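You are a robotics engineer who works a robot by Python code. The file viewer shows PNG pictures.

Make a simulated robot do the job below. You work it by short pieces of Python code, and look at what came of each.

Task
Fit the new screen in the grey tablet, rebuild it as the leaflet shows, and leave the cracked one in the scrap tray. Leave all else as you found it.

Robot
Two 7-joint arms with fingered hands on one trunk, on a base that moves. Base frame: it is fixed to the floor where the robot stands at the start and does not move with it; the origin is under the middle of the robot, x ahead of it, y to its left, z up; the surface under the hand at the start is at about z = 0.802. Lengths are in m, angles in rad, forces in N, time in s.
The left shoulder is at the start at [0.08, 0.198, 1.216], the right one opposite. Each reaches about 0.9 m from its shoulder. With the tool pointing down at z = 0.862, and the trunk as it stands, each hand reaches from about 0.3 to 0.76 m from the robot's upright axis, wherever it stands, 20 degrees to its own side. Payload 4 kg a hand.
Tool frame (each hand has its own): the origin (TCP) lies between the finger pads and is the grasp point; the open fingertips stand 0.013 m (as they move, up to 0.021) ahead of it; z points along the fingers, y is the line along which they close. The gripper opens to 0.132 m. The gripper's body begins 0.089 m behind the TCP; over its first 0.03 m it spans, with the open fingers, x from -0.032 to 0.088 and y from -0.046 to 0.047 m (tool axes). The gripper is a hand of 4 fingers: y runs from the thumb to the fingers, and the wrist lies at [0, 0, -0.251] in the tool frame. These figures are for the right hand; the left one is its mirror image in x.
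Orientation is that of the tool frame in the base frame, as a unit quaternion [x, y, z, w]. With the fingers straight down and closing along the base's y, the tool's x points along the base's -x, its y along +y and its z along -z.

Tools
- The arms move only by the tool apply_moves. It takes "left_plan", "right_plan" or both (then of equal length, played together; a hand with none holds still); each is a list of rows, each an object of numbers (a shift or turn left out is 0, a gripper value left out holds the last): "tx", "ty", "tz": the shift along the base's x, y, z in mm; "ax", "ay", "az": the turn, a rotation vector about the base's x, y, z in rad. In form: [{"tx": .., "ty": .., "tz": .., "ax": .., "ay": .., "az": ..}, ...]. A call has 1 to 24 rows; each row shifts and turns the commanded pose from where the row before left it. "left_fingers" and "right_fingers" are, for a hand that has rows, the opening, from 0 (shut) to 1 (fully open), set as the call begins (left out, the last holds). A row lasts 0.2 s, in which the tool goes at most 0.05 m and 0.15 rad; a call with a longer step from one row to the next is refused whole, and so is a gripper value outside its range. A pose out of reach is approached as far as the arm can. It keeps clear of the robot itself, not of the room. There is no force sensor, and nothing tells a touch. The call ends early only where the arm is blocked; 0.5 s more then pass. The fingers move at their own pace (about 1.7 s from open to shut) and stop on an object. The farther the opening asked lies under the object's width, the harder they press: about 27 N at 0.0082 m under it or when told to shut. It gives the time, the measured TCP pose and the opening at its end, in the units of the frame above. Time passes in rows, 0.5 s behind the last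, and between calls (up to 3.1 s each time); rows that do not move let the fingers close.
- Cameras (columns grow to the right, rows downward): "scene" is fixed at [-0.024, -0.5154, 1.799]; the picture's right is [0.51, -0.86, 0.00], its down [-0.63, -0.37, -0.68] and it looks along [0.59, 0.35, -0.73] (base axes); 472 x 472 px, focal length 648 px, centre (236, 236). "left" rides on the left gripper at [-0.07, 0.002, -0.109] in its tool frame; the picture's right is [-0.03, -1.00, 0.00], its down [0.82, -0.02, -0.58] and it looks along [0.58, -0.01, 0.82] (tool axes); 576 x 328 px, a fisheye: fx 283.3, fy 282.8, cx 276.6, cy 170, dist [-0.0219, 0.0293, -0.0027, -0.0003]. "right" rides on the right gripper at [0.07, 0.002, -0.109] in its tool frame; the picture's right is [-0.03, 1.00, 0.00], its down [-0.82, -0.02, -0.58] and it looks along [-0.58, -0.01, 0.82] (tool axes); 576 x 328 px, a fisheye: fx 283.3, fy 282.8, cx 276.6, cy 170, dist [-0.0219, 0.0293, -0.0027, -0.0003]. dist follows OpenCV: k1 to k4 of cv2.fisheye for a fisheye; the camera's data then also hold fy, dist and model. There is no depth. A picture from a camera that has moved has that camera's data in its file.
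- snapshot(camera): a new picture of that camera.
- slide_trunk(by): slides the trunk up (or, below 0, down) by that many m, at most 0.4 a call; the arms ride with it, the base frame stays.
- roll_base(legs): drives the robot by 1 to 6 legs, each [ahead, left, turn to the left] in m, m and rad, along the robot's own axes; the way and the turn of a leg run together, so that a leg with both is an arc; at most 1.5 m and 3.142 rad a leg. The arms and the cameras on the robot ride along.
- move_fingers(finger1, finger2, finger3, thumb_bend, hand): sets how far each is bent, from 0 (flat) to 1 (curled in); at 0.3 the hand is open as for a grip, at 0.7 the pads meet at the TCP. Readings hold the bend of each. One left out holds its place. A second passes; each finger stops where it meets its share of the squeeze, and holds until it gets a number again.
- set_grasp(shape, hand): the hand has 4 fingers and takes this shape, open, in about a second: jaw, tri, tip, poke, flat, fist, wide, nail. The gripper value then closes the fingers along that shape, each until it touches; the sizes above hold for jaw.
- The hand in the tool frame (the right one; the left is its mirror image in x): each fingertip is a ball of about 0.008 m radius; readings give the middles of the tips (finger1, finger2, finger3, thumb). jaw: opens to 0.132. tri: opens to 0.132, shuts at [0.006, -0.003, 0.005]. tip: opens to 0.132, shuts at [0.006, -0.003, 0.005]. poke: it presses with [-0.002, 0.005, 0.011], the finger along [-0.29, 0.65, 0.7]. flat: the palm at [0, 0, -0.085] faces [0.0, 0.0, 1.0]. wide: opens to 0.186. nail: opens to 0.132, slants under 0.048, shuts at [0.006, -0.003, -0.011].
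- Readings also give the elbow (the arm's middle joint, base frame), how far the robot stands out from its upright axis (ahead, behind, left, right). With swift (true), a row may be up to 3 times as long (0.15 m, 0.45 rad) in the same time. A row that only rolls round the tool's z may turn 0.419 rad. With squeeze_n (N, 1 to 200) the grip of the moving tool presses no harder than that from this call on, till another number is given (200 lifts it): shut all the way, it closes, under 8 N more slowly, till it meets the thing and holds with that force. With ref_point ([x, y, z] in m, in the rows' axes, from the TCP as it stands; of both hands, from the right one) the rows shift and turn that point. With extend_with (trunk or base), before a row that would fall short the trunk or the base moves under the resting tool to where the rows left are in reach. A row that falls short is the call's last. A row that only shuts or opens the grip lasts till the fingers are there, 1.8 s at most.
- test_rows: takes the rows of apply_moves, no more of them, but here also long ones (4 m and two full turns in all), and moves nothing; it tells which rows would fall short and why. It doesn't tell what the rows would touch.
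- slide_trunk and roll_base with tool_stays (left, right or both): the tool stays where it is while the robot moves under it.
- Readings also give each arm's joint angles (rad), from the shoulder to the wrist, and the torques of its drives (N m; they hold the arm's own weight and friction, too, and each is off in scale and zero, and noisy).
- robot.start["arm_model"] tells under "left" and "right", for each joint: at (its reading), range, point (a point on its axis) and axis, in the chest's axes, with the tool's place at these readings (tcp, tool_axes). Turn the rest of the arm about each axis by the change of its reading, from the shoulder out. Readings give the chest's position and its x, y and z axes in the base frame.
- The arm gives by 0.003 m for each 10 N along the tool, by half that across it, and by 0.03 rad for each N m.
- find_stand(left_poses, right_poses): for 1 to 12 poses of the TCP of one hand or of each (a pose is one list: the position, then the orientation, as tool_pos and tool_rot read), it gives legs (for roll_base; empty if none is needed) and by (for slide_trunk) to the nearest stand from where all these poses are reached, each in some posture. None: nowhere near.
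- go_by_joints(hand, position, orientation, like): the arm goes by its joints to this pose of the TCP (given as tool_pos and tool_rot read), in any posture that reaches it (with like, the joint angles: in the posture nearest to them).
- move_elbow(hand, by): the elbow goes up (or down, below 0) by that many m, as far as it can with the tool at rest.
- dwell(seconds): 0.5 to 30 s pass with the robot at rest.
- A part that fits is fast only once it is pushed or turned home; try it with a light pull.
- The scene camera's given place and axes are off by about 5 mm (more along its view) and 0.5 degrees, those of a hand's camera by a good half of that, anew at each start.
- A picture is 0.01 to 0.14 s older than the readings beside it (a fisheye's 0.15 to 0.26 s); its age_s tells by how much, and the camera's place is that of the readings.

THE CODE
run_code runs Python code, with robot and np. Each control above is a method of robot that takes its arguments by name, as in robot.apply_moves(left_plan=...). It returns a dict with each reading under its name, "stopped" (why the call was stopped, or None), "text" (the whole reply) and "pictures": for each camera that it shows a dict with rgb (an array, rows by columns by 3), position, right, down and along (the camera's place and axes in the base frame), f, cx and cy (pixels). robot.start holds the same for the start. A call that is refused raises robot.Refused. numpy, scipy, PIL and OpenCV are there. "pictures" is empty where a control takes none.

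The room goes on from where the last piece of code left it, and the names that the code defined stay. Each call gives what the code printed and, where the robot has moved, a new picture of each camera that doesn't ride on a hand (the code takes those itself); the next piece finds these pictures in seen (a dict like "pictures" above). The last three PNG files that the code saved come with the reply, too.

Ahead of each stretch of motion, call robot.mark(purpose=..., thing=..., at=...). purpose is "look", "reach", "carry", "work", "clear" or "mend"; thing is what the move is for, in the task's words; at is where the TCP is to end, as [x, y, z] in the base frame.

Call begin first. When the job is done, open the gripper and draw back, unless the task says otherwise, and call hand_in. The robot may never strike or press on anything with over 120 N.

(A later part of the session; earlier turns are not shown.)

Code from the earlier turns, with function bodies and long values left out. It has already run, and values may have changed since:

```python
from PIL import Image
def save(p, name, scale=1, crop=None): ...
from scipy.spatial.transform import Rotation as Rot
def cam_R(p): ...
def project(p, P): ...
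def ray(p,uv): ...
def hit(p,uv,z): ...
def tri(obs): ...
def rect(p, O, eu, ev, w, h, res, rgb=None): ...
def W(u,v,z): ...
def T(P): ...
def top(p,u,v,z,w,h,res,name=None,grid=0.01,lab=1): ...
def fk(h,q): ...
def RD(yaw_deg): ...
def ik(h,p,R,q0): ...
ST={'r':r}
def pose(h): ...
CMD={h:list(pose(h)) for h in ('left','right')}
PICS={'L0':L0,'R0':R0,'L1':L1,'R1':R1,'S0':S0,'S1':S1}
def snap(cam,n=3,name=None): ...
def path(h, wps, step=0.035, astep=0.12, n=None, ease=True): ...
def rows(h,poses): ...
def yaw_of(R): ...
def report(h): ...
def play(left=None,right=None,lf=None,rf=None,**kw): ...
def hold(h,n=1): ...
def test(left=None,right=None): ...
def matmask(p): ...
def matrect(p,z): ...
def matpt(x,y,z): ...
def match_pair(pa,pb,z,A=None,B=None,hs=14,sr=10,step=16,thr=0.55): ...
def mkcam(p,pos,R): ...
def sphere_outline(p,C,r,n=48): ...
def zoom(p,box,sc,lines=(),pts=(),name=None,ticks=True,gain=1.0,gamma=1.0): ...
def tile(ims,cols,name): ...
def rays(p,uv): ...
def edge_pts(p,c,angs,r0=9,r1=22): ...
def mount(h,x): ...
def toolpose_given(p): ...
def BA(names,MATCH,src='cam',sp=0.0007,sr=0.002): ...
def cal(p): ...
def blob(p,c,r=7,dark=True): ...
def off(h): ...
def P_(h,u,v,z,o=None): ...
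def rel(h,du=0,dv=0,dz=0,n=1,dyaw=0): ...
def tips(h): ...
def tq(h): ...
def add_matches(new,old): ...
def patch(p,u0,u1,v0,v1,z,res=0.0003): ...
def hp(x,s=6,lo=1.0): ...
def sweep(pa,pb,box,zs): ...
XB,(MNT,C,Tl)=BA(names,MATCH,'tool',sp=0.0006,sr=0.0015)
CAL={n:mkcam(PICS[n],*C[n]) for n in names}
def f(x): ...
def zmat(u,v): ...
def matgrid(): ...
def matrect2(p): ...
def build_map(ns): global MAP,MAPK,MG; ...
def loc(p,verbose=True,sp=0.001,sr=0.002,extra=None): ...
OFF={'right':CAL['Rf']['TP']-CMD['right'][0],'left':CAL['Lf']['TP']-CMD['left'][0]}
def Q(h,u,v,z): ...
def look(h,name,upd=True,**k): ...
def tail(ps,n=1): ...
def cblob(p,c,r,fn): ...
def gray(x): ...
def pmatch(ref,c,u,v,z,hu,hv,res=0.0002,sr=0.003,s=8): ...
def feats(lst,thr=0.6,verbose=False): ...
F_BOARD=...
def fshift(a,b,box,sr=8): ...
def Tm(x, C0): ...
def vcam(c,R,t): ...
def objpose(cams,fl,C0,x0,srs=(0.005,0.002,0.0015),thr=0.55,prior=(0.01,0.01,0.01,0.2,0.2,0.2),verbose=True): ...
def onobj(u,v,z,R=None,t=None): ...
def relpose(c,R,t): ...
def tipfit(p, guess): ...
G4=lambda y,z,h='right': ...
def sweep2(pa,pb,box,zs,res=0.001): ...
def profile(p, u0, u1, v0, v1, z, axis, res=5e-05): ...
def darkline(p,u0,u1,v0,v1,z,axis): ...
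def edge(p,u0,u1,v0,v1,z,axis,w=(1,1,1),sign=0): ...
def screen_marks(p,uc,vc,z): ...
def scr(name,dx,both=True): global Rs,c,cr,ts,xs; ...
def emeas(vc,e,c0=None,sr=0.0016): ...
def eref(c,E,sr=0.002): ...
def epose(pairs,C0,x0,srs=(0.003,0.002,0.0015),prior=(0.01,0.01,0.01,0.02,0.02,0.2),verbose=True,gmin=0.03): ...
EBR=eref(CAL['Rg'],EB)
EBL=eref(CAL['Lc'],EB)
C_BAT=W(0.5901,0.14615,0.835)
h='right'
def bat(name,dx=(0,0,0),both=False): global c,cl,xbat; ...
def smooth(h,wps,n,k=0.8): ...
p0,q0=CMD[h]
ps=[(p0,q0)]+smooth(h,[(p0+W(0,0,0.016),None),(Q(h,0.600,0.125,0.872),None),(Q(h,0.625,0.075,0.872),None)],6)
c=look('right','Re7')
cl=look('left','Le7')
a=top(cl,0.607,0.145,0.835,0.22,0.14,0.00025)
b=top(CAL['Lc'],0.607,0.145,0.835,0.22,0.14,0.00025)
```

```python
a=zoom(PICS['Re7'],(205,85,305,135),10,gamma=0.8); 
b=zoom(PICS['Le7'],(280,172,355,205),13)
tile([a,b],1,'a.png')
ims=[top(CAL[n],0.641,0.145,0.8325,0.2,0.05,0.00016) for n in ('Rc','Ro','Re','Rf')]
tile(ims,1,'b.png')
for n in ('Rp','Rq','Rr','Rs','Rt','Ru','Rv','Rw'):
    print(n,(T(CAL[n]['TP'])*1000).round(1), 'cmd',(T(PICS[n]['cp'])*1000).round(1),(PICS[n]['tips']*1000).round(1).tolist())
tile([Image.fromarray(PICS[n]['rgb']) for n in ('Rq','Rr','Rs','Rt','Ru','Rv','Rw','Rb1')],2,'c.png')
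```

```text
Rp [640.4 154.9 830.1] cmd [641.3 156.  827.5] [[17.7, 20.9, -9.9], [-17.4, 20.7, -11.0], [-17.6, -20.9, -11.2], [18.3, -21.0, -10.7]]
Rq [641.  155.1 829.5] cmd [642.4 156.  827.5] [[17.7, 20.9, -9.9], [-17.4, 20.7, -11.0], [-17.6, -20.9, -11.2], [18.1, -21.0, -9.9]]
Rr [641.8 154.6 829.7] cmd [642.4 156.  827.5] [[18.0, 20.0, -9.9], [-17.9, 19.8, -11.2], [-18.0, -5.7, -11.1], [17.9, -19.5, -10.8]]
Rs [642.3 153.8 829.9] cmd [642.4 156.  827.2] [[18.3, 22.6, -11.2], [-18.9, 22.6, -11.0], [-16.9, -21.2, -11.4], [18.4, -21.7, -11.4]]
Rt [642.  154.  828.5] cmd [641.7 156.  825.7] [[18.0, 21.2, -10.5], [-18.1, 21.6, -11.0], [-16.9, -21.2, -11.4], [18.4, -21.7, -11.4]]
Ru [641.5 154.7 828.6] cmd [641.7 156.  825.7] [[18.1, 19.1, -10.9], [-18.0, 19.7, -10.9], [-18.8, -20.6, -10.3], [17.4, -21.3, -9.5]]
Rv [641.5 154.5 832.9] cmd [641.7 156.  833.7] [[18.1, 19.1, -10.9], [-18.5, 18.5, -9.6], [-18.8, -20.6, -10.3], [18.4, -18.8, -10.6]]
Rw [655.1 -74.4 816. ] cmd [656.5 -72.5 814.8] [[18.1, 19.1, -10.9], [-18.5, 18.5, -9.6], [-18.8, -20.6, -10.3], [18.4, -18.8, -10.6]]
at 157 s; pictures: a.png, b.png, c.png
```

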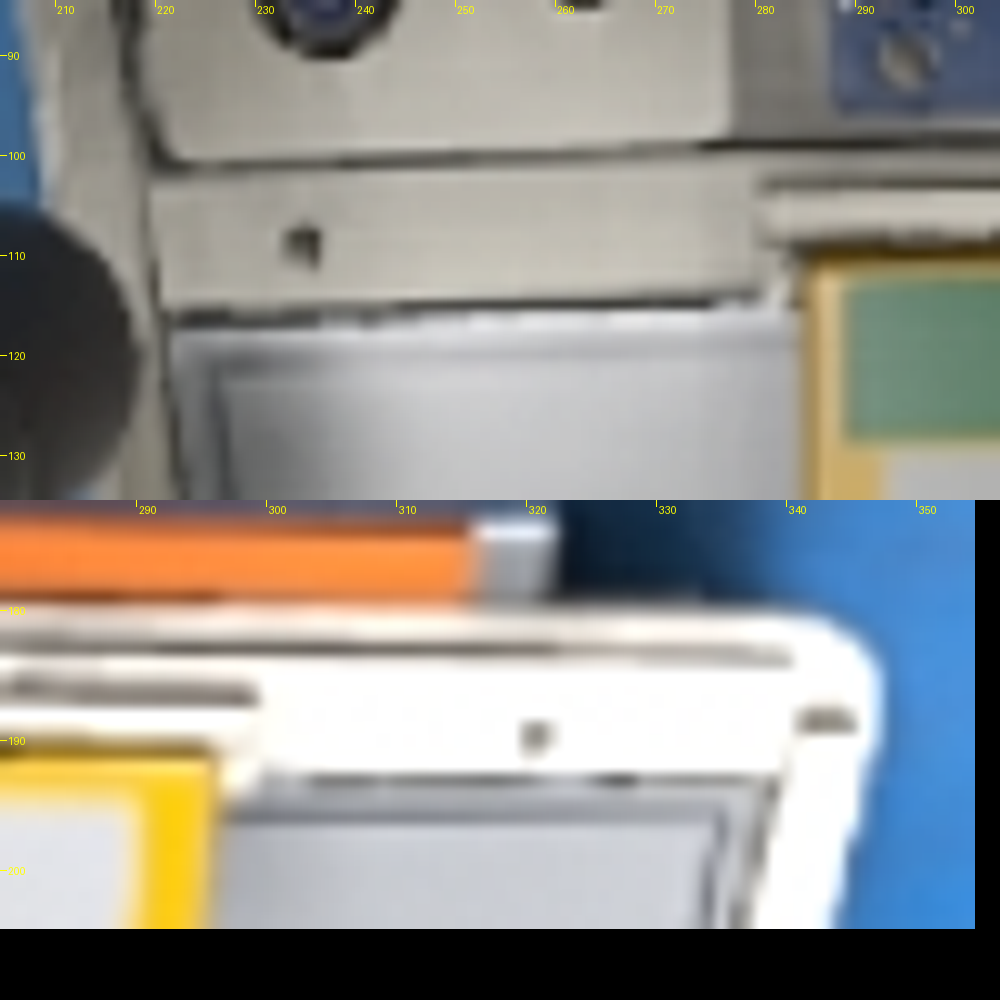

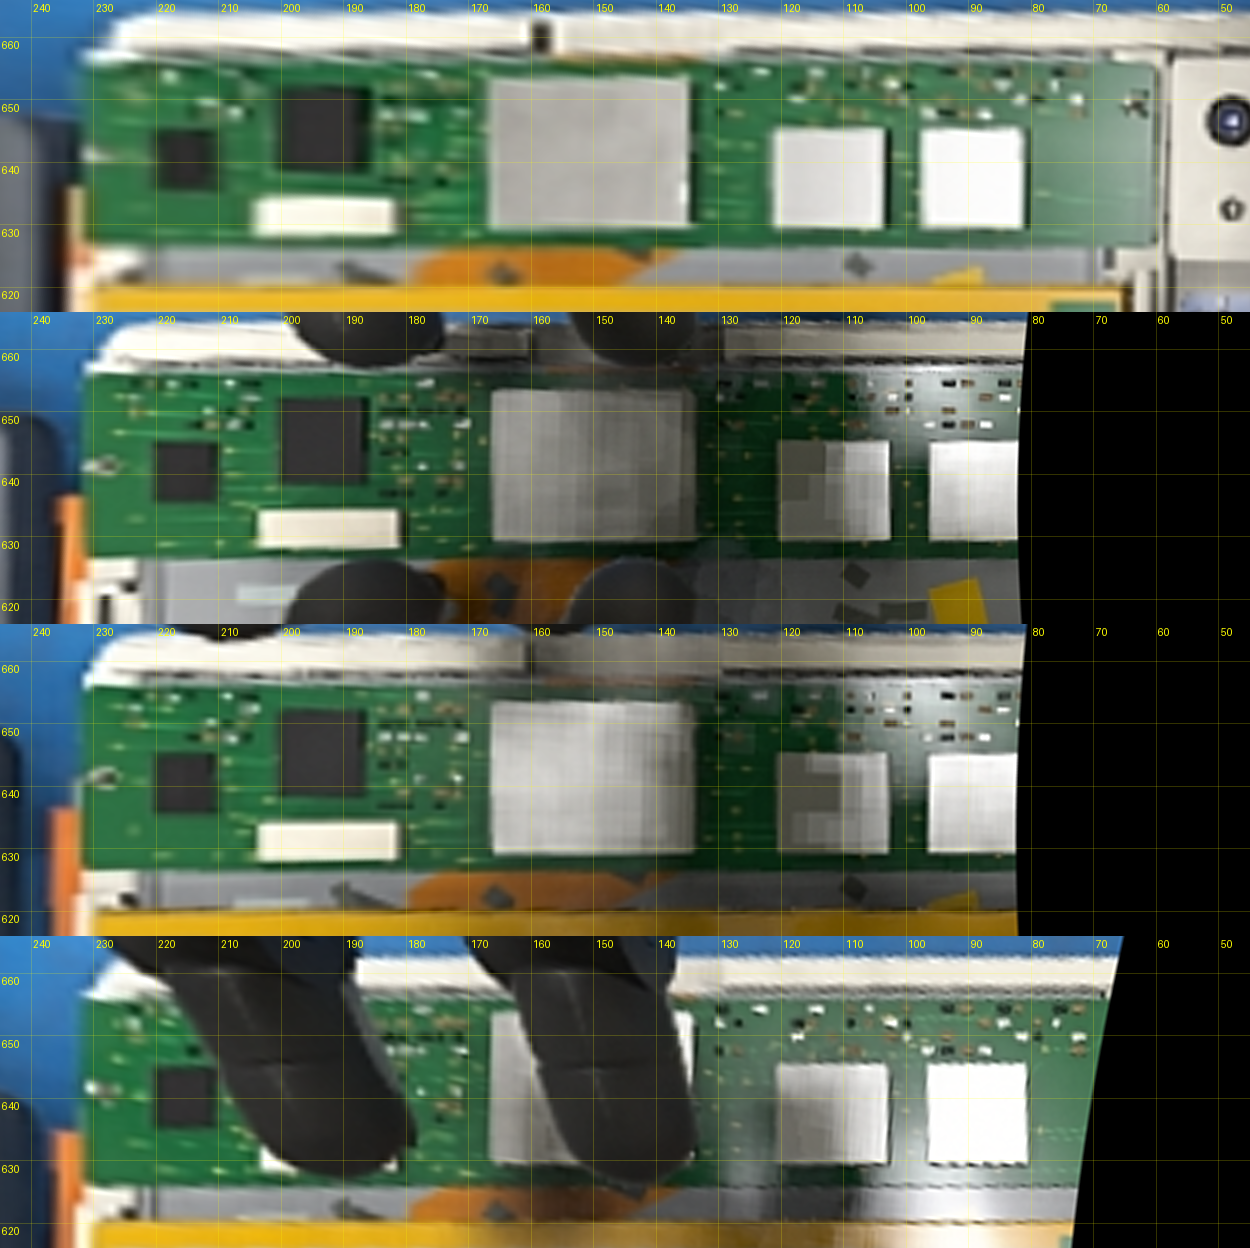

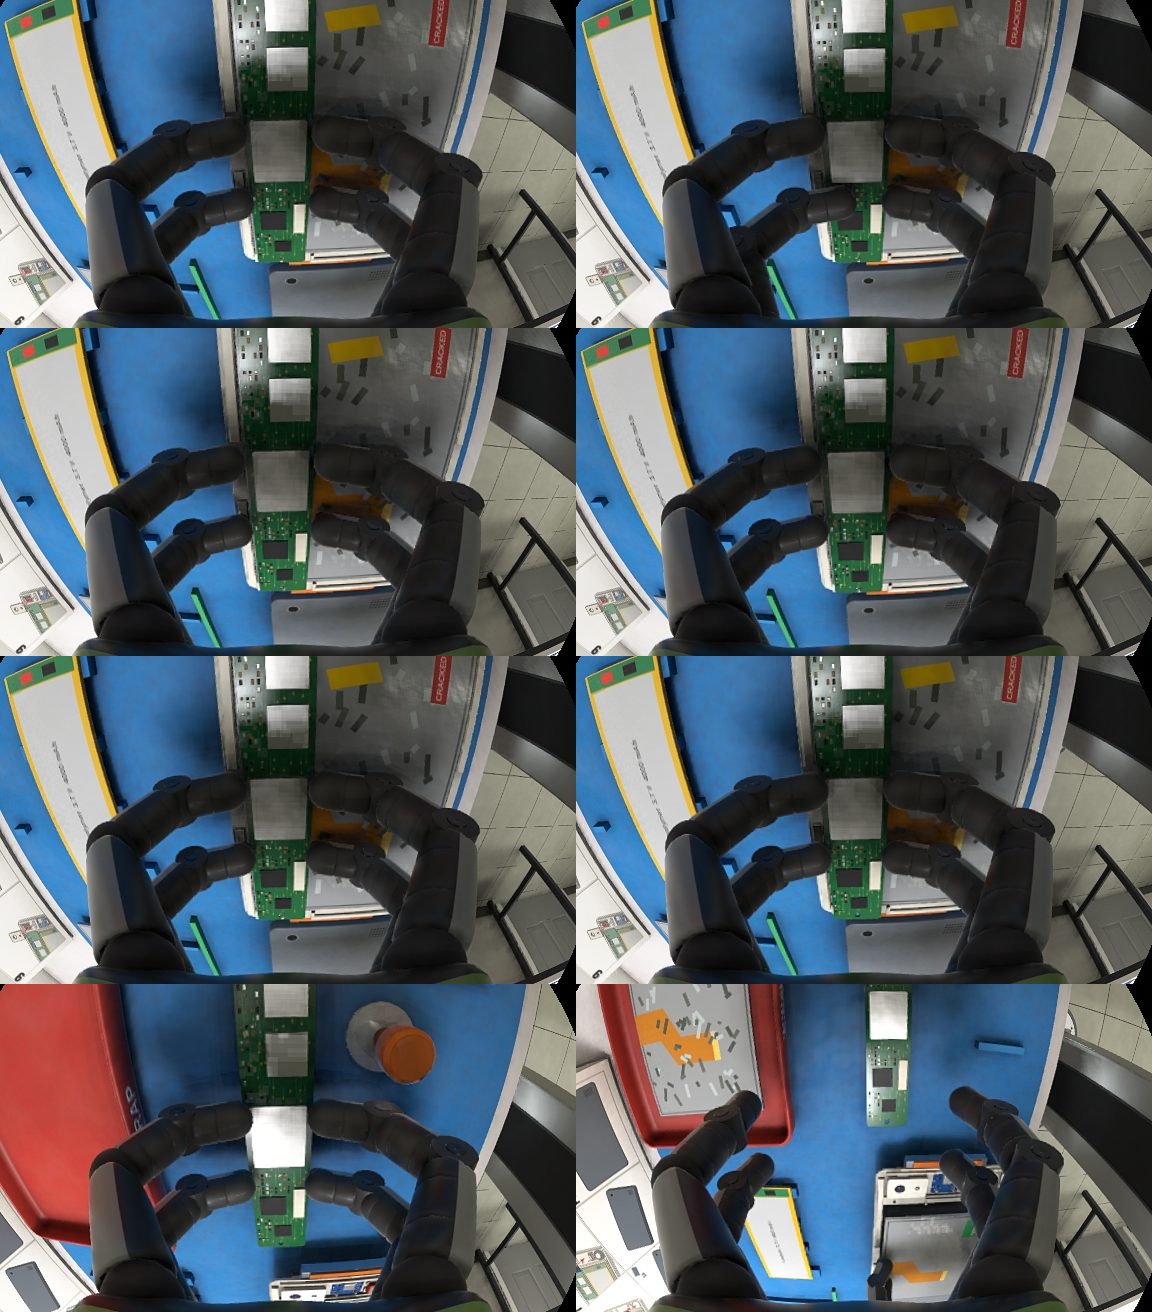

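```python
ims=[top(CAL[n],0.635,-0.08,0.8099,0.22,0.11,0.00035) for n in ('R1','R3','R8','Rc','Rw','Rx','Rb1','Rc5')]
tile(ims,2,'a.png')
ims=[top(CAL[n],0.657,-0.002,0.8113,0.025,0.04,0.00008,grid=0.005) for n in ('Rb1','Rc5','Rx')]+[top(CAL[n],0.6415,0.226,0.8325,0.025,0.04,0.00008,grid=0.005) for n in ('Ro','Lc','Lo')]
tile(ims,3,'b.png')
ims=[top(CAL[n],0.6415,0.228,0.8312,0.02,0.02,0.00007,grid=0.002) for n in ('Le7','LR','Re3','Re7')]+[top(CAL[n],0.6495,0.063,0.8312,0.02,0.02,0.00007,grid=0.002) for n in ('Re7','Rb1','RT','Lc4')]+[top(CAL[n],0.6495,0.063,0.8325,0.02,0.02,0.00007,grid=0.002) for n in ('Rc','Lc','Lo','Le7')]
tile(ims,4,'c.png')
for n in ('Re7','Rb1','RT','Lc4','Rc','Re3','Le7','Ro'): print(n,(T(np.array(CAL[n]['position']))*1000).round(1))
```

```text
Re7 [623.9   0.  982.5]
Rb1 [ 679.3 -102.3  996.9]
RT [ 679.3 -101.9  997. ]
Lc4 [606.  219.1 957.7]
Rc [621.1 -21.8 998. ]
Re3 [585.3  71.7 968.5]
Le7 [ 598.9  377.  1011.8]
Ro [641.7  81.  949.6]
at 157 s; pictures: a.png, b.png, c.png
```

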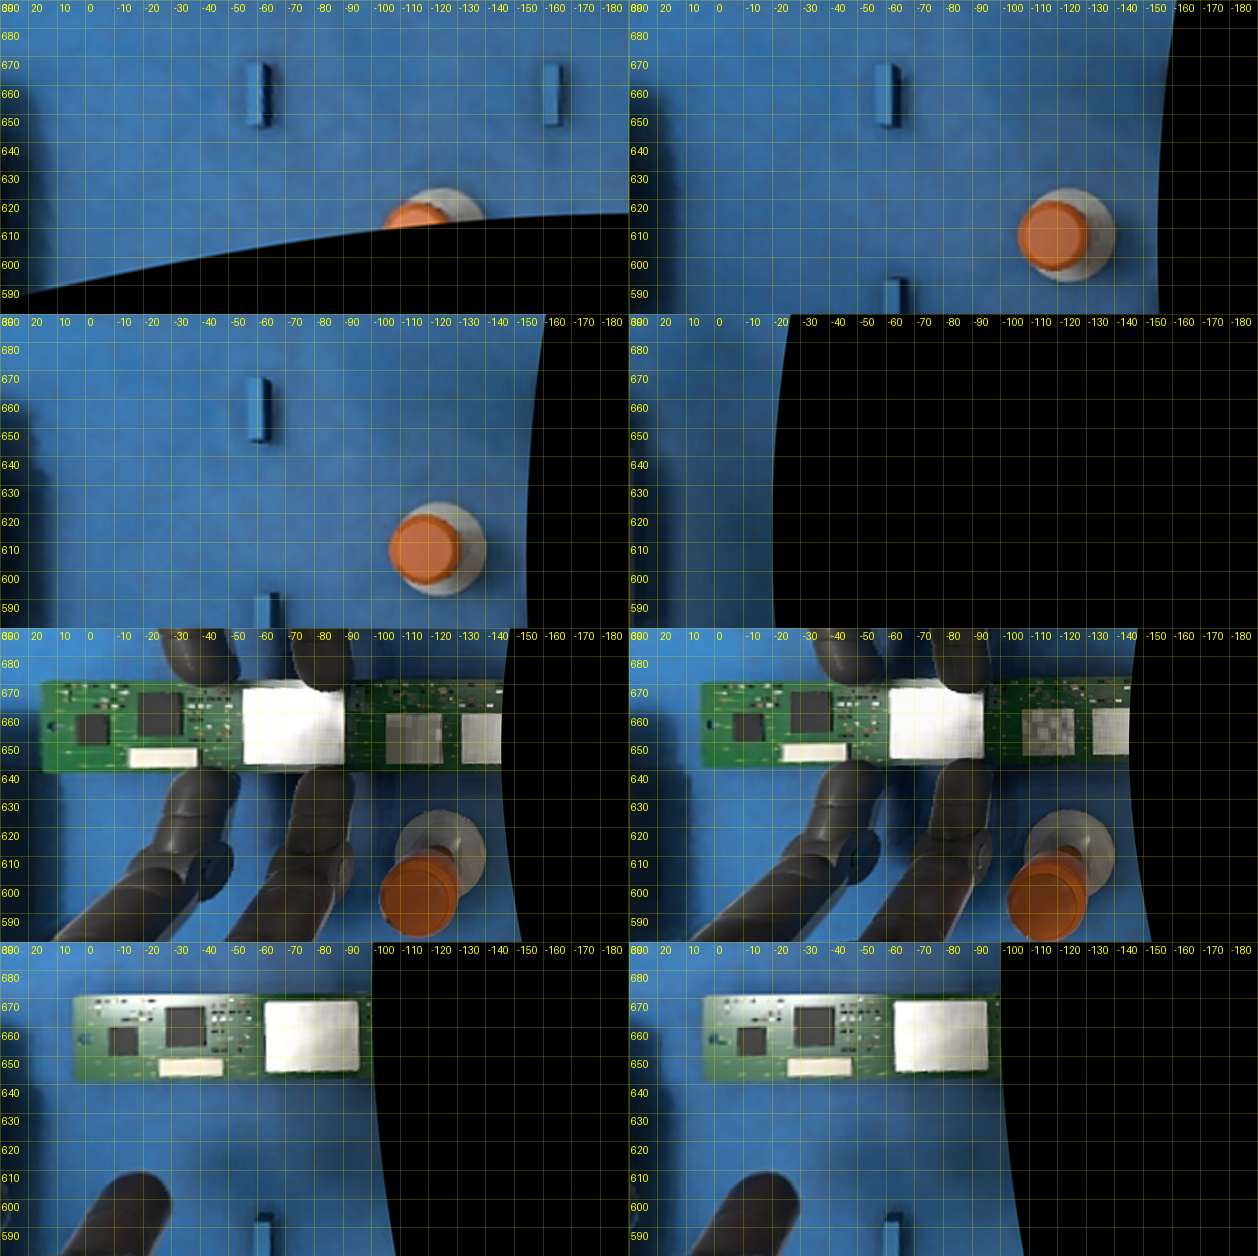

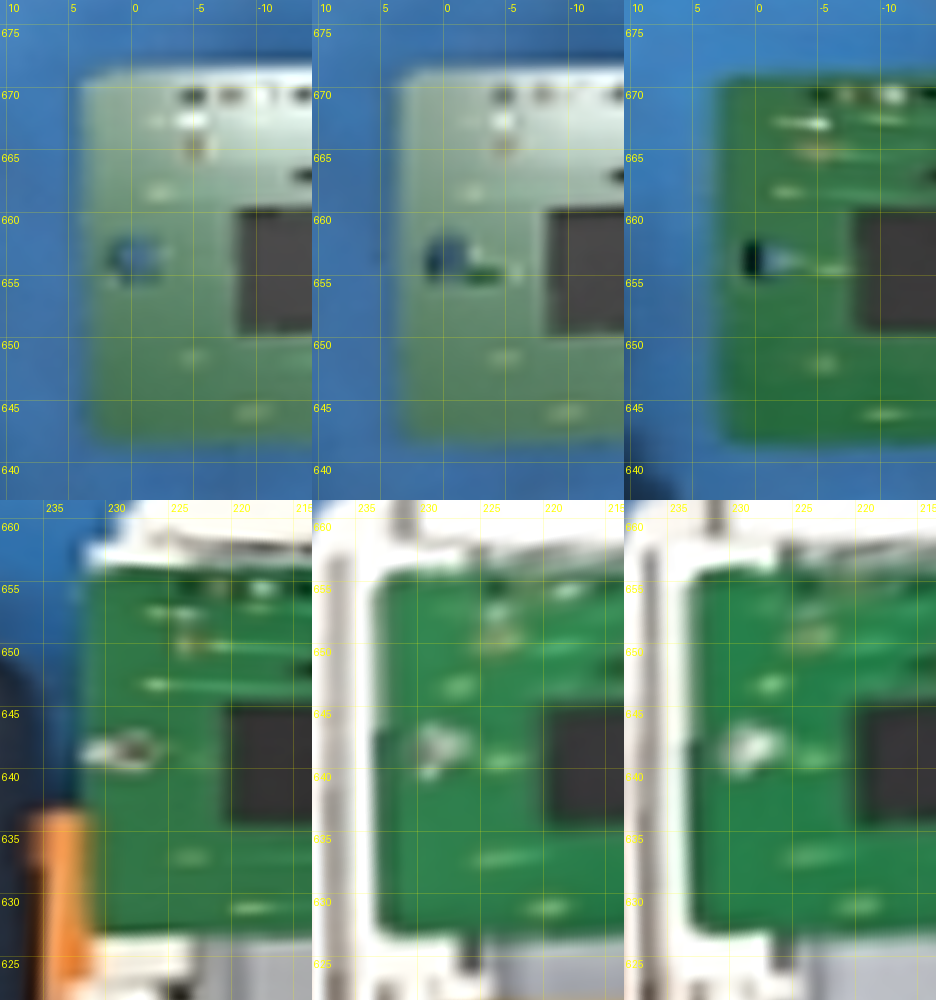

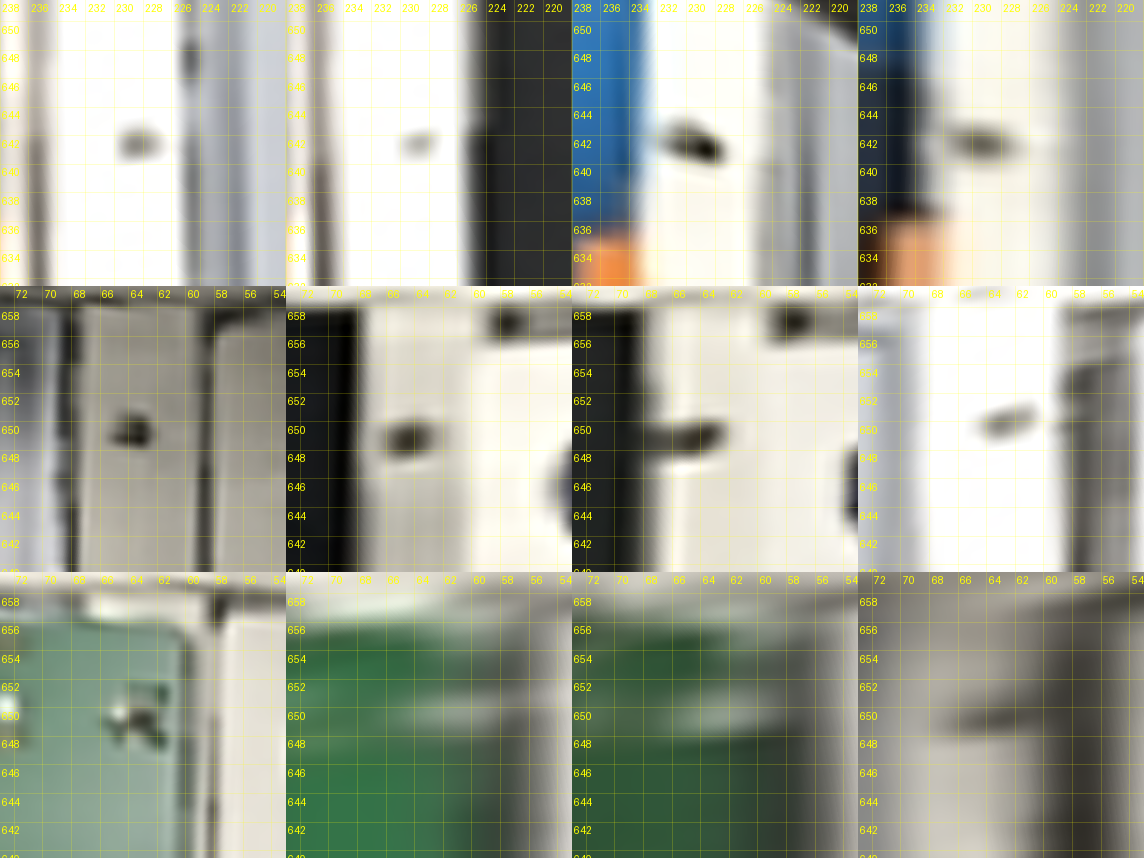

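```python
C_BRD=W(0.6413,0.1455,0.8325)
xbrd=objpose([CAL['Rc5'],CAL['Rx']],F_BOARD,C_BRD,np.array([0.0162,-0.228,-0.0212,0,0,np.radians(0.7)]),prior=(0.01,0.01,0.01,0.005,0.005,0.2))
R_,t_=Tm(xbrd,C_BRD); g=R_@W(0.6413,0.1475,0.8443)+t_; print(T(g)*1000)
OFF[h]=W(-0.0013,-0.0019,0.0013)
Rg_=Rot.from_euler('z',xbrd[5]+np.radians(0.1))*Rot.from_quat([-0.5679874,0.82303725,0,0])
robot.mark(purpose='reach',thing='board',at=g.tolist())
end=g+W(0,0,0.0055)-OFF[h]
ps=smooth(h,[(Q(h,0.645,-0.01,0.868),Rg_),(end+W(0,0.012,0.018),Rg_),(end+W(0,0,0.006),Rg_),(end,Rg_)],9)
play(right=tail(ps,2),rf=0.175); tq(h); tips(h)
def brd(name,dx=(0,0,0),both=False,pr=0.2):
    global xbrd,c,cl
    c=look('right',name,upd=False); cams=[c]
    if both: cl=look('left',name+'l',upd=False); cams.append(cl)
    xbrd=objpose(cams,F_BOARD,C_BRD,xbrd+np.r_[dx,0,0,0],srs=(0.003,0.002,0.0015),prior=(0.01,0.01,0.01,pr,pr,0.2)); return relpose(c,*Tm(xbrd,C_BRD))
brd('Rf1',pr=0.005)
save(PICS['Rf1'],'a.png',2)
```

```text
obj n [4, 5] rms 0.14 shift mm [  15.83 -228.34  -21.46] rot deg [ 0.02 -0.06  0.7 ] sd [0.09 0.17 0.34] [0.21 0.28 0.12]
[657.09672244 -80.84319252 822.84295157]
right t 159.2 uvz [660.7 -83.3 828.9] cmd [658.4 -78.9 827. ] yaw 90.9 rot err [ 0.004 -0.001  0.003] w 0.0218 q [ 0.03 -0.31  1.03  1.13  2.28  2.34 -0.9 ] stop None
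torques [0.37, 7.66, 12.15, 6.76, -0.1, -0.25, 0.1]
tips tool [[18.3, 19.7, 5.0], [-18.1, 19.2, 4.6], [-18.3, -18.9, 5.1], [17.7, -19.3, 4.5]]
tips uvz [[641.3, -101.8, 823.8], [641.2, -65.4, 824.4], [679.3, -64.6, 823.9], [680.2, -100.6, 824.3]]
loc right n 75 rms px 0.34 TCP [658.68 -83.29 830.37] yaw 90.85 tool z [-0.0003  0.0046] corr [-2.  -0.   1.5] sd [0.16 0.1  0.17]
obj n [4] rms 0.11 shift mm [  16.03 -227.66  -22.02] rot deg [ 0.   -0.1   0.71] sd [0.34 1.14 1.33] [0.28 0.28 0.39]
TCP in object frame [642.67 144.35 852.39] rot deg (u,v,z) [0.27 0.11 0.13]
at 159 s; pictures: scene, a.png
```

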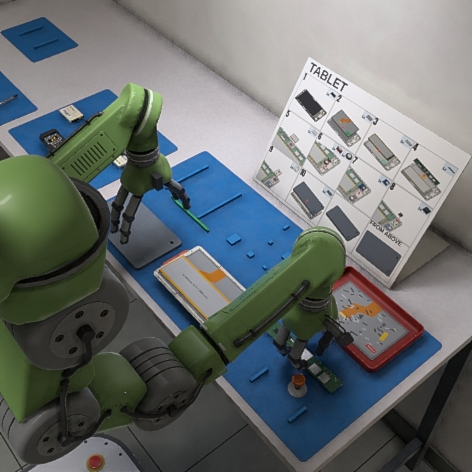

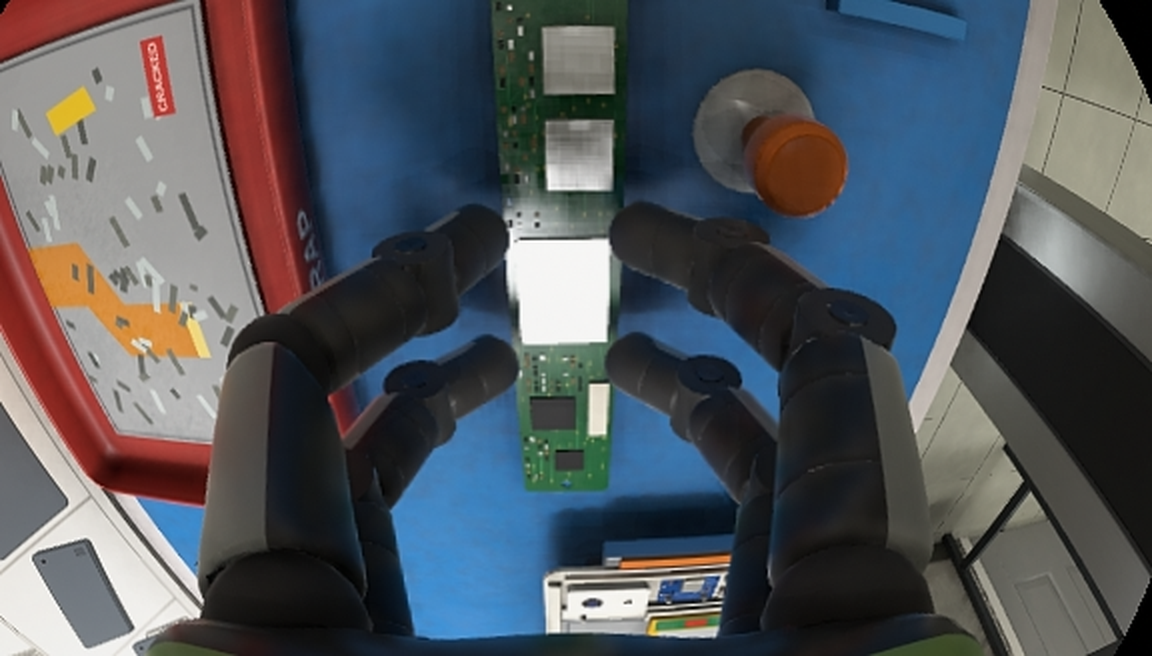

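```python
zc_=0.8337; zp=0.8326
ED=[('u',0.6293,0.106,0.118,zc_,'L',1),('u',0.6453,0.106,0.118,zc_,'L',-1),('u',0.6293,0.085,0.094,zc_,'L',1),('u',0.6453,0.085,0.094,zc_,'L',-1),
    ('v',0.1030,0.632,0.643,zc_,'L',1),('v',0.1205,0.632,0.643,zc_,'L',-1),('v',0.0968,0.632,0.643,zc_,'L',-1),
    ('u',0.6282,0.185,0.198,0.8338,'L',1),('u',0.6343,0.185,0.198,0.8338,'L',-1),('v',0.2020,0.6295,0.633,0.8338,'L',-1),
    ('v',0.1650,0.634,0.648,0.834,'L',-1),
    ('u',0.6385,0.189,0.198,zp,'G',-1),('u',0.6522,0.189,0.198,zp,'G',1),('v',0.2010,0.641,0.650,zp,'G',1),('v',0.1865,0.641,0.650,zp,'G',-1),
    ('u',0.6355,0.212,0.218,zp,'G',-1),('u',0.6453,0.212,0.218,zp,'G',1),('v',0.2205,0.637,0.644,zp,'G',1),('v',0.2100,0.637,0.644,zp,'G',-1)]
for n in ('Ro','Rp','Ru','Re','Rc','Lo'):
    print(n,[None if emeas(CAL[n],e,sr=0.002)[0] is None else round(emeas(CAL[n],e,sr=0.002)[0]*1000,2) for e in ED])
EDR=eref(CAL['Ro'],ED); EDL=eref(CAL['Lo'],ED[7:]); print(len(EDR),len(EDL))
for n in ('Ru','Re'): epose([(CAL[n],EDR)],C_BRD,np.zeros(6))
xr=np.array([0.01583,-0.22834,-0.02146,0,0,np.radians(0.7)])
for n in ('Rx','Rf1'):
    x=epose([(CAL[n],EDR)],C_BRD,xr); relpose(CAL[n],*Tm(x,C_BRD))
xbrd=x
```

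```text
Ro [629.4, 645.43, 629.45, 645.28, 102.48, 120.37, 96.3, 628.19, 634.63, 202.58, 165.48, 638.87, 652.2, 200.55, 186.84, 635.76, 644.83, 219.58, 210.82]
Rp [629.43, 645.43, 629.47, 645.28, 102.33, 120.25, 96.06, 628.16, 634.37, 202.05, 165.41, 638.71, 652.33, 200.05, 186.82, 635.53, 644.8, 219.74, 210.69]
Ru [629.82, 645.79, 629.84, 645.63, 102.47, 120.37, 96.28, 628.57, 634.9, 202.46, 165.5, 639.2, 652.67, 200.52, 186.71, 636.14, 645.27, 219.42, 210.81]
Re [629.24, 645.35, 629.35, 645.13, 102.62, 120.57, 96.45, 628.16, 634.58, 202.88, 165.83, 638.45, 652.3, 200.63, 187.15, 635.78, 644.8, 219.52, 210.92]
Rc [629.38, 645.44, 629.4, 645.32, 102.56, 120.55, 97.11, 628.16, 634.73, 202.88, 165.47, 639.24, 651.52, 199.71, 187.28, 636.44, 644.28, 219.22, 210.79]
Lo [630.69, 645.69, 629.24, 645.57, 101.96, 120.63, 97.09, 628.18, 635.04, 202.98, 166.51, 639.44, 651.83, 199.47, 187.48, 635.99, 644.64, 219.4, 211.15]
19 12
edges [19] med px 0.06 shift mm [ 0.38 -0.02 -0.01] rot deg [-0.06 -0.12 -0.  ] sd [0.04 0.11 0.27] [0.2  0.71 0.04]
edges [19] med px 0.08 shift mm [-0.08  0.03  0.5 ] rot deg [-0.34  0.15 -0.05] sd [0.05 0.15 0.46] [0.32 0.86 0.06]
edges [19] med px 0.12 shift mm [  15.88 -228.61  -21.15] rot deg [-0.14 -0.27  0.72] sd [0.04 0.12 0.3 ] [0.23 0.76 0.05]
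TCP in object frame [640.44 154.76 829.04] rot deg (u,v,z) [ 0.26  0.19 -0.77]
edges [19] med px 0.09 shift mm [  16.09 -228.6   -20.77] rot deg [-0.29 -0.17  0.76] sd [0.05 0.21 0.47] [0.28 0.81 0.06]
TCP in object frame [642.65 145.19 851.14] rot deg (u,v,z) [0.56 0.18 0.09]
at 159 s; pictures: none, as the robot has not moved
```

```python
def brd(name,dx=(0,0,0),both=False,pr=0.02):
    global xbrd,c,cl
    c=look('right',name,upd=False)
    if both:
        cl=look('left',name+'l',upd=False); epose([(cl,EDL)],C_BRD,xbrd+np.r_[dx,0,0,0],prior=(0.01,0.01,0.01,0.003,0.003,0.01))
    xbrd=epose([(c,EDR)],C_BRD,xbrd+np.r_[dx,0,0,0],prior=(0.01,0.01,0.01,pr,pr,0.2)); return relpose(c,*Tm(xbrd,C_BRD))
p0,q0=CMD[h]; q1=Rot.from_rotvec(W(*np.radians([-0.1,0,-0.1])))*q0
play(right=tail([(p0+W(-0.0012,0.0019,-0.0028),q1),(p0+W(-0.0012,0.0019,-0.0058),q1),(p0+W(-0.0012,0.0019,-0.0082),q1)],2)); tq(h); tips(h)
brd('Rf2')
save(PICS['Rf2'],'a.png',2)
```

```text
right t 160.4 uvz [658.6 -80.1 822.5] cmd [657.2 -77.  818.8] yaw 90.9 rot err [ 0.004 -0.004  0.005] w 0.023 q [ 0.02 -0.32  1.02  1.13  2.31  2.29 -0.85] stop None
torques [-0.39, 6.61, 10.42, 5.55, 0.03, -0.09, 0.06]
tips tool [[18.3, 19.7, 5.0], [-18.1, 19.2, 4.6], [-18.3, -18.9, 5.1], [17.7, -19.3, 4.5]]
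tips uvz [[639.2, -98.7, 817.4], [639.2, -62.3, 817.9], [677.2, -61.5, 817.5], [678.2, -97.5, 818.0]]
loc right n 61 rms px 0.39 TCP [656.8  -80.39 822.9 ] yaw 90.90 tool z [0.0033 0.0029] corr [-1.8 -0.3  0.4] sd [0.17 0.1  0.17]
edges [19] med px 0.12 shift mm [  16.23 -228.62  -20.39] rot deg [-0.36 -0.23  0.82] sd [0.05 0.19 0.39] [0.25 0.79 0.05]
TCP in object frame [640.66 148.17 843.31] rot deg (u,v,z) [0.53 0.04 0.08]
at 160 s; pictures: scene, a.png
```

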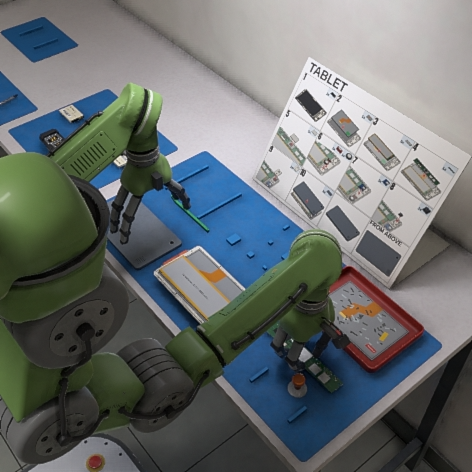

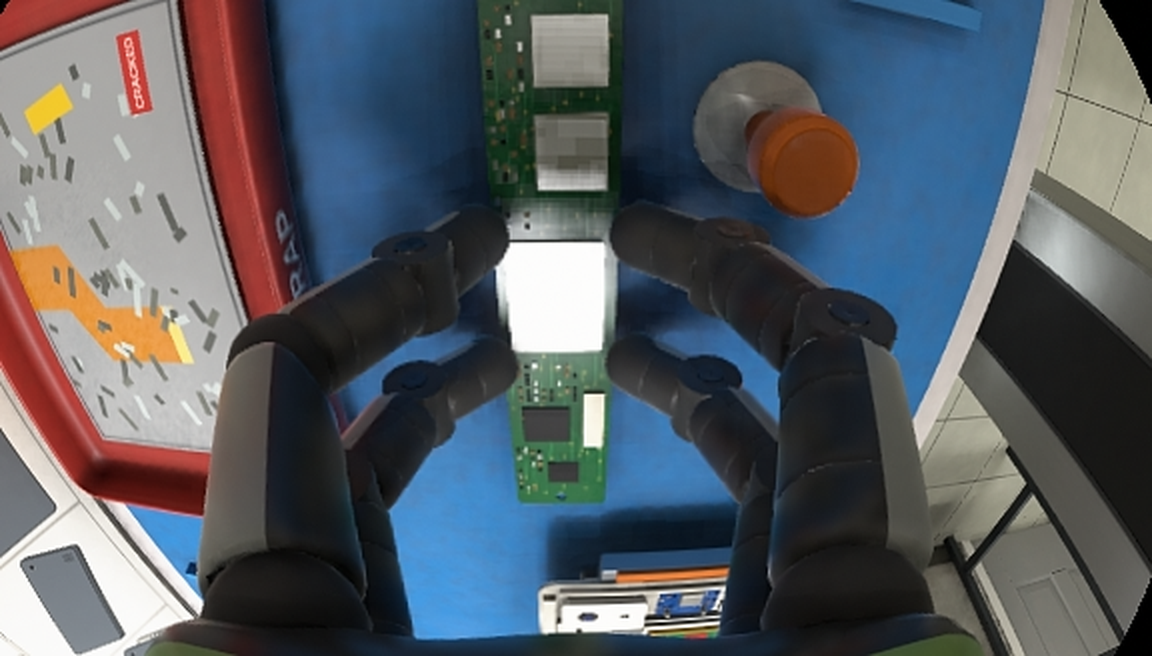

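```python
p0,q0=CMD[h]
play(right=[(p0+W(0,0,dz),q0) for dz in (0,0,0,0.0008,0.0016,0.0024,0.003,0.003,0.003)],rf=0.0,squeeze_n=12); tq(h); tips(h)
brd('Rf3')
save(PICS['Rf3'],'a.png',2)
```

```text
right t 162.4 uvz [656.4 -79.7 822.4] cmd [657.2 -77.  821.8] yaw 90.9 rot err [0.005 0.001 0.005] w 0.0174 q [ 0.02 -0.33  1.02  1.13  2.31  2.3  -0.86] stop None
torques [0.37, 7.65, 12.4, 6.71, -0.09, -0.18, 0.06]
tips tool [[17.8, 13.0, 4.1], [-17.8, 12.2, 4.2], [-17.9, -14.8, 3.5], [17.7, -14.4, 4.0]]
tips uvz [[643.6, -97.7, 818.3], [643.9, -62.1, 818.3], [670.9, -61.6, 818.9], [671.0, -97.2, 818.3]]
loc right n 57 rms px 0.35 TCP [655.28 -80.12 823.3 ] yaw 90.85 tool z [0.0003 0.0041] corr [-1.1 -0.4  0.9] sd [0.17 0.1  0.17]
edges [19] med px 0.11 shift mm [  15.25 -228.84  -20.12] rot deg [-0.08  0.49  0.92] sd [0.05 0.18 0.4 ] [0.25 0.79 0.06]
TCP in object frame [639.99 148.72 843.41] rot deg (u,v,z) [ 0.31 -0.51 -0.07]
at 162 s; pictures: scene, a.png
```

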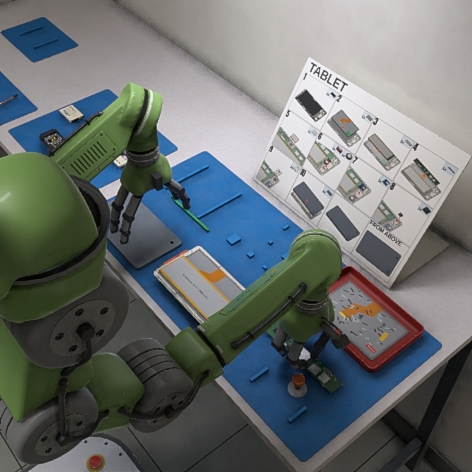

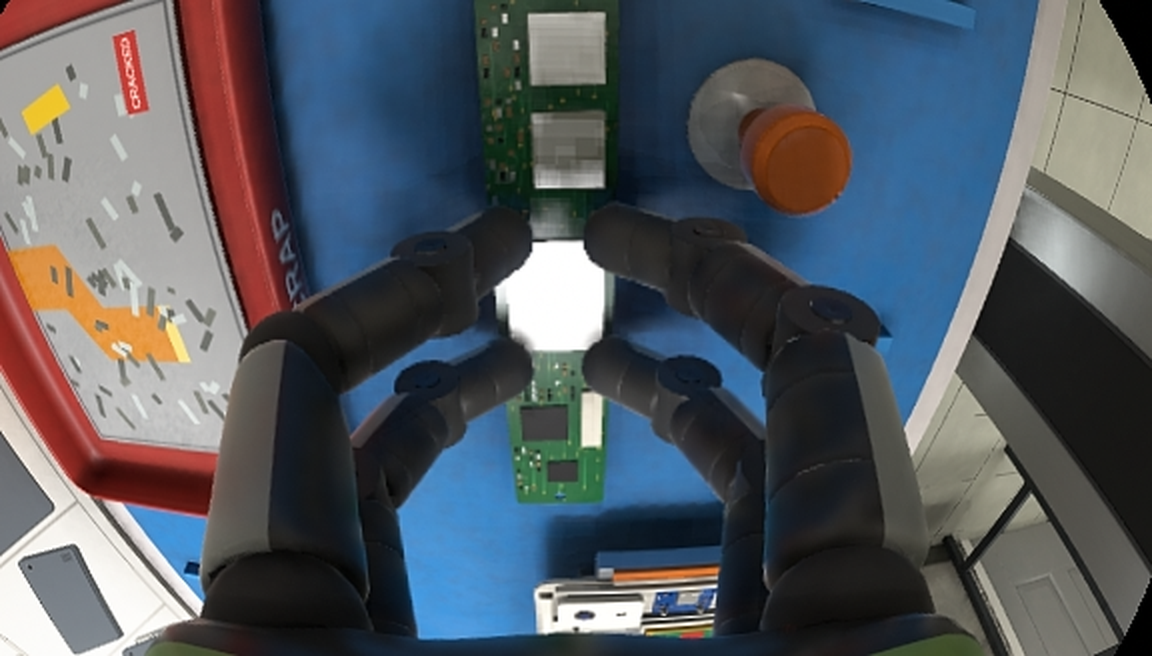

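```python
for n,y in (('Rf1',0.0195),('Rf2',0.0195),('Rf3',0.0135),('Re1',0.030),('Re3',0.030)):
    print(n,end=' '); tipfit(PICS[n],G4(y,0.0045))
ims=[zoom(PICS[n],(215,85,345,215),5,gamma=0.55) for n in ('Rf2','Rf3')]
tile(ims,2,'a.png')
ims=[zoom(PICS[n],(130,80,430,260),4,gamma=0.55) for n in ('Rf3','Re2')]
tile(ims,1,'b.png')
print(ST['r']['text'])
```

```text
Rf1 tipfit [[18.0, 19.9, 5.1], [-18.0, 19.9, 4.7], [-18.0, -19.9, 4.3], [18.0, -20.1, 5.9]]
Rf2 tipfit [[18.0, 19.7, 3.5], [-18.0, 19.9, 3.9], [-18.0, -19.3, 3.1], [18.0, -19.5, 3.9]]
Rf3 tipfit [[18.0, 13.5, 2.3], [-18.0, 13.7, 2.3], [-18.0, -15.3, 2.3], [18.0, -14.1, 2.3]]
Re1 tipfit [[18.0, 28.6, 4.7], [-18.0, 28.2, 3.5], [-18.0, -32.2, 3.5], [18.0, -30.2, 4.3]]
Re3 tipfit [[18.0, 28.8, 4.7], [-18.0, 28.2, 3.9], [-18.0, -32.6, 3.9], [18.0, -30.2, 4.3]]
time: 162.4
left_tool_pos: [0.6695, 0.072, 0.9009]
left_tool_rot: [-0.57, 0.821, 0.001, 0.0]
left_grip_width: 0.1318
left_shape: jaw
left_bend: [0.3, 0.3, 0.3, 0.3]
left_fingertips: [[-0.018, 0.0741, 0.0054], [0.0176, 0.0737, 0.0065], [0.0185, -0.0743, 0.0054], [-0.0175, -0.0741, 0.0065]]
left_joint angles: [-0.052, -0.63, 1.386, 1.218, 2.08, 2.595, -1.023]
left_joint torques: [0.02, 6.64, 12.41, 5.88, -0.05, -0.06, -0.05]
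left_elbow: [0.3976, 0.1881, 1.0639]
right_tool_pos: [0.5859, -0.3064, 0.8224]
right_tool_rot: [-0.575, 0.818, 0.001, 0.001]
right_grip_width: 0.0174
right_shape: jaw
right_bend: [0.68, 0.68, 0.66, 0.65]
right_fingertips: [[0.0178, 0.013, 0.0041], [-0.0178, 0.0122, 0.0042], [-0.0179, -0.0148, 0.0035], [0.0177, -0.0144, 0.004]]
right_joint angles: [0.024, -0.328, 1.021, 1.131, 2.306, 2.297, -0.859]
right_joint torques: [0.37, 7.65, 12.4, 6.71, -0.09, -0.18, 0.06]
right_elbow: [0.2985, -0.1965, 1.0337]
right joints allow a turn about the tool's z of: [4.189, -2.269]
trunk travel left (down, up): [-0.706, 0.134]
robot x, y, heading: [0.2166, 0.0422, -0.339]
stands out: [0.528, 0.275, 0.275, 0.301]
chest position: [0.2171, 0.0437, 1.2993]
chest axes: [[0.9418, -0.3361, -0.0016], [0.3361, 0.9418, 0.0], [0.0015, -0.0006, 1.0]]
at 162 s; pictures: a.png, b.png
```

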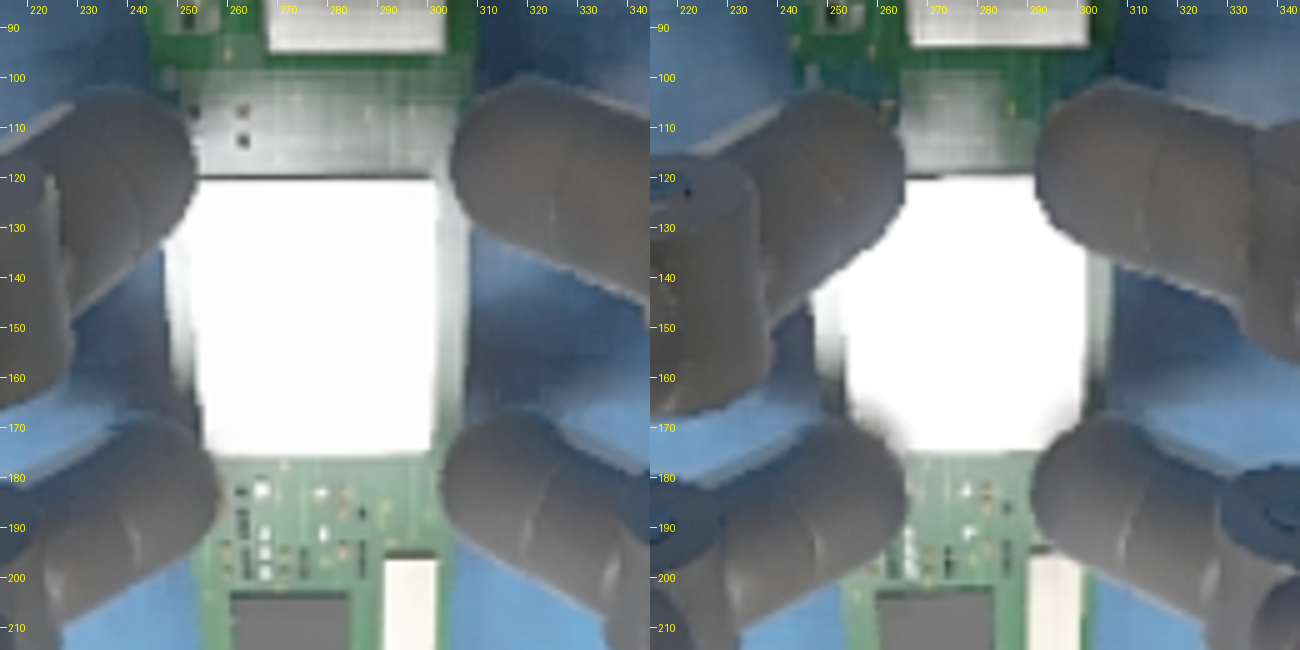

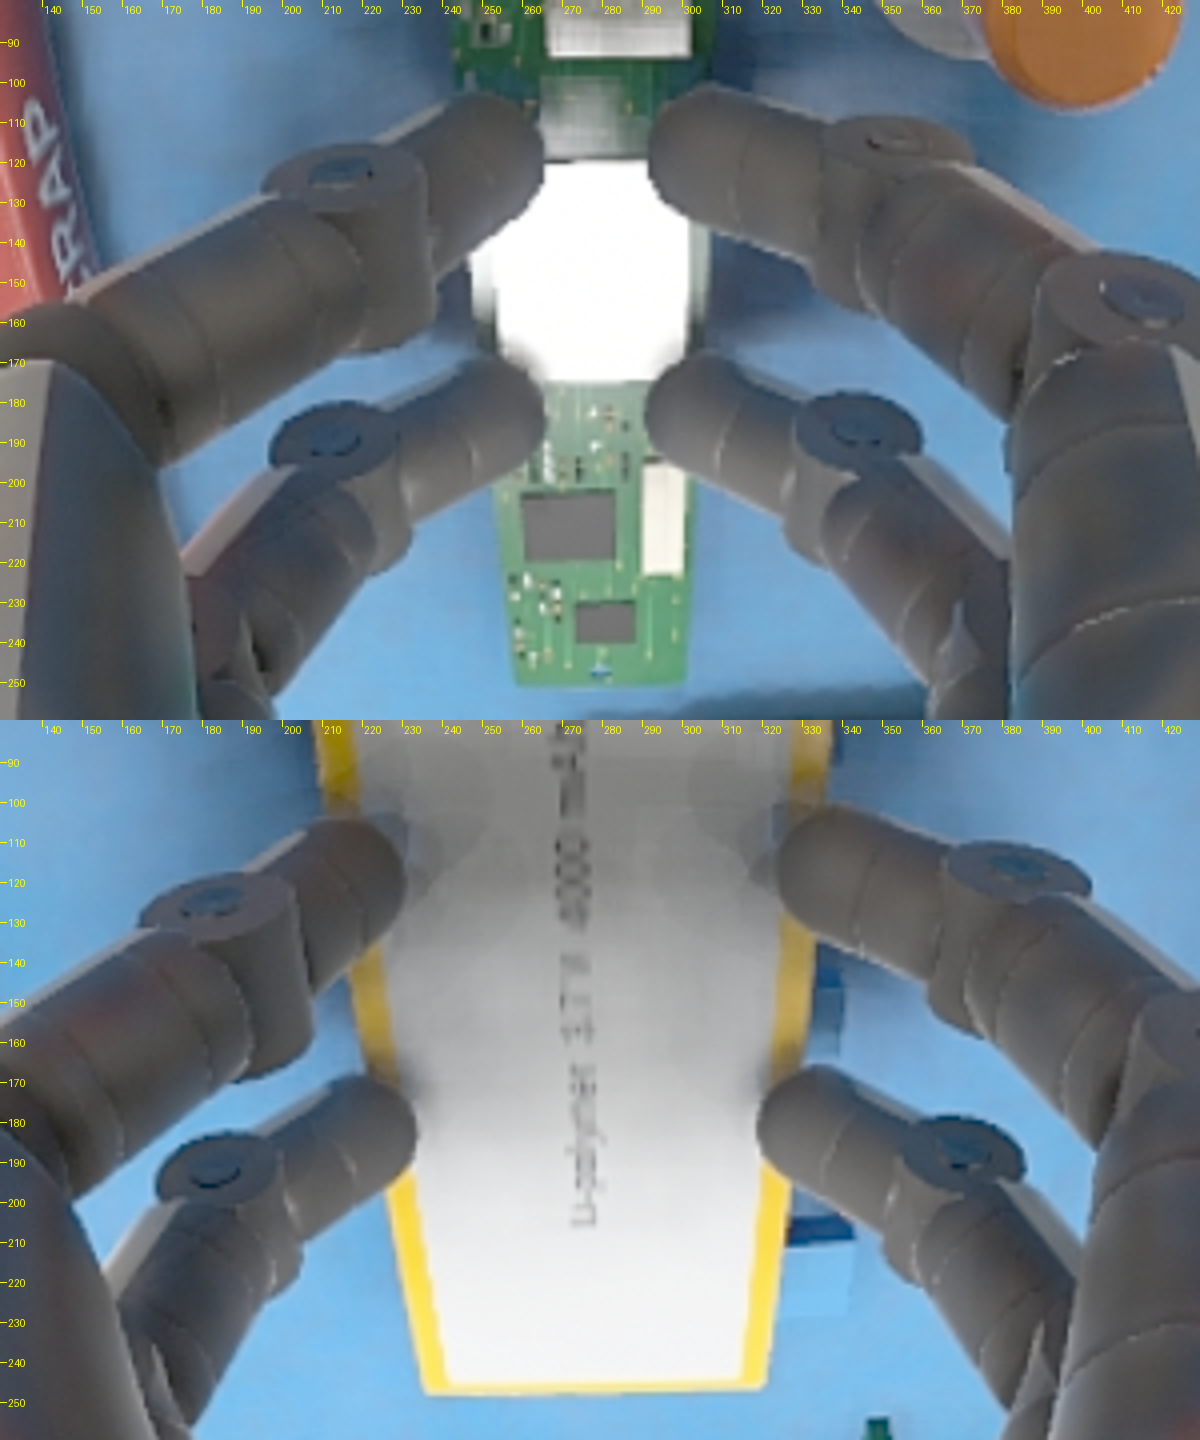

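```python
m=MNT['right']
def cap(p,px,xp):
    tc=mkcam(p,m[0],m[1]); d=ray(tc,np.array(px,float)); o=np.array(tc['position']); s=(xp-o[0])/d[0]; return o+s*d
for n,caps,balls in (('Rf3',[(351.5,116.5),(344,187),(213,189),(214.5,124)],[(13.5,2.6),(13.7,2.6),(-15.3,2.6),(-14.1,2.6)]),('Re2',[(383.5,116.5),(369,187.5),(183.5,193),(183,125)],[(28.7,5),(28.2,4.2),(-32.4,4.2),(-30.2,4.6)])):
    for hw in (0.008,0.010):
        out=[]
        for k,(px,b) in enumerate(zip(caps,balls)):
            J=cap(PICS[n],px,(0.018 if k in(0,3) else -0.018)+hw)*1000; dy=abs(J[1])-abs(b[0]); dz=b[1]-J[2]
            out.append((round(np.hypot(dy,dz),1),round(np.degrees(np.arctan2(dy,dz)))))
        print(n,hw,out)
ims=[zoom(PICS[n],(150,90,410,230),4.5,gamma=0.55) for n in ('Rx','Rf2')]
tile(ims,1,'a.png')
print(PICS['Rx']['tips'])
```

```text
Rf3 0.008 [(np.float64(20.2), 50), (np.float64(20.6), 52), (np.float64(20.6), 52), (np.float64(20.6), 31)]
Rf3 0.01 [(np.float64(22.5), 40), (np.float64(21.7), 45), (np.float64(21.6), 46), (np.float64(23.8), 23)]
Re2 0.008 [(np.float64(20.6), 45), (np.float64(20.7), 42), (np.float64(21.6), 38), (np.float64(20.5), 22)]
Re2 0.01 [(np.float64(22.9), 33), (np.float64(21.9), 36), (np.float64(23.0), 32), (np.float64(24.0), 14)]
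[[ 0.0178  0.0178 -0.0113]
 [-0.0185  0.0185 -0.0096]
 [-0.0188 -0.0206 -0.0103]
 [ 0.0185 -0.018  -0.0113]]
at 162 s; pictures: a.png
```

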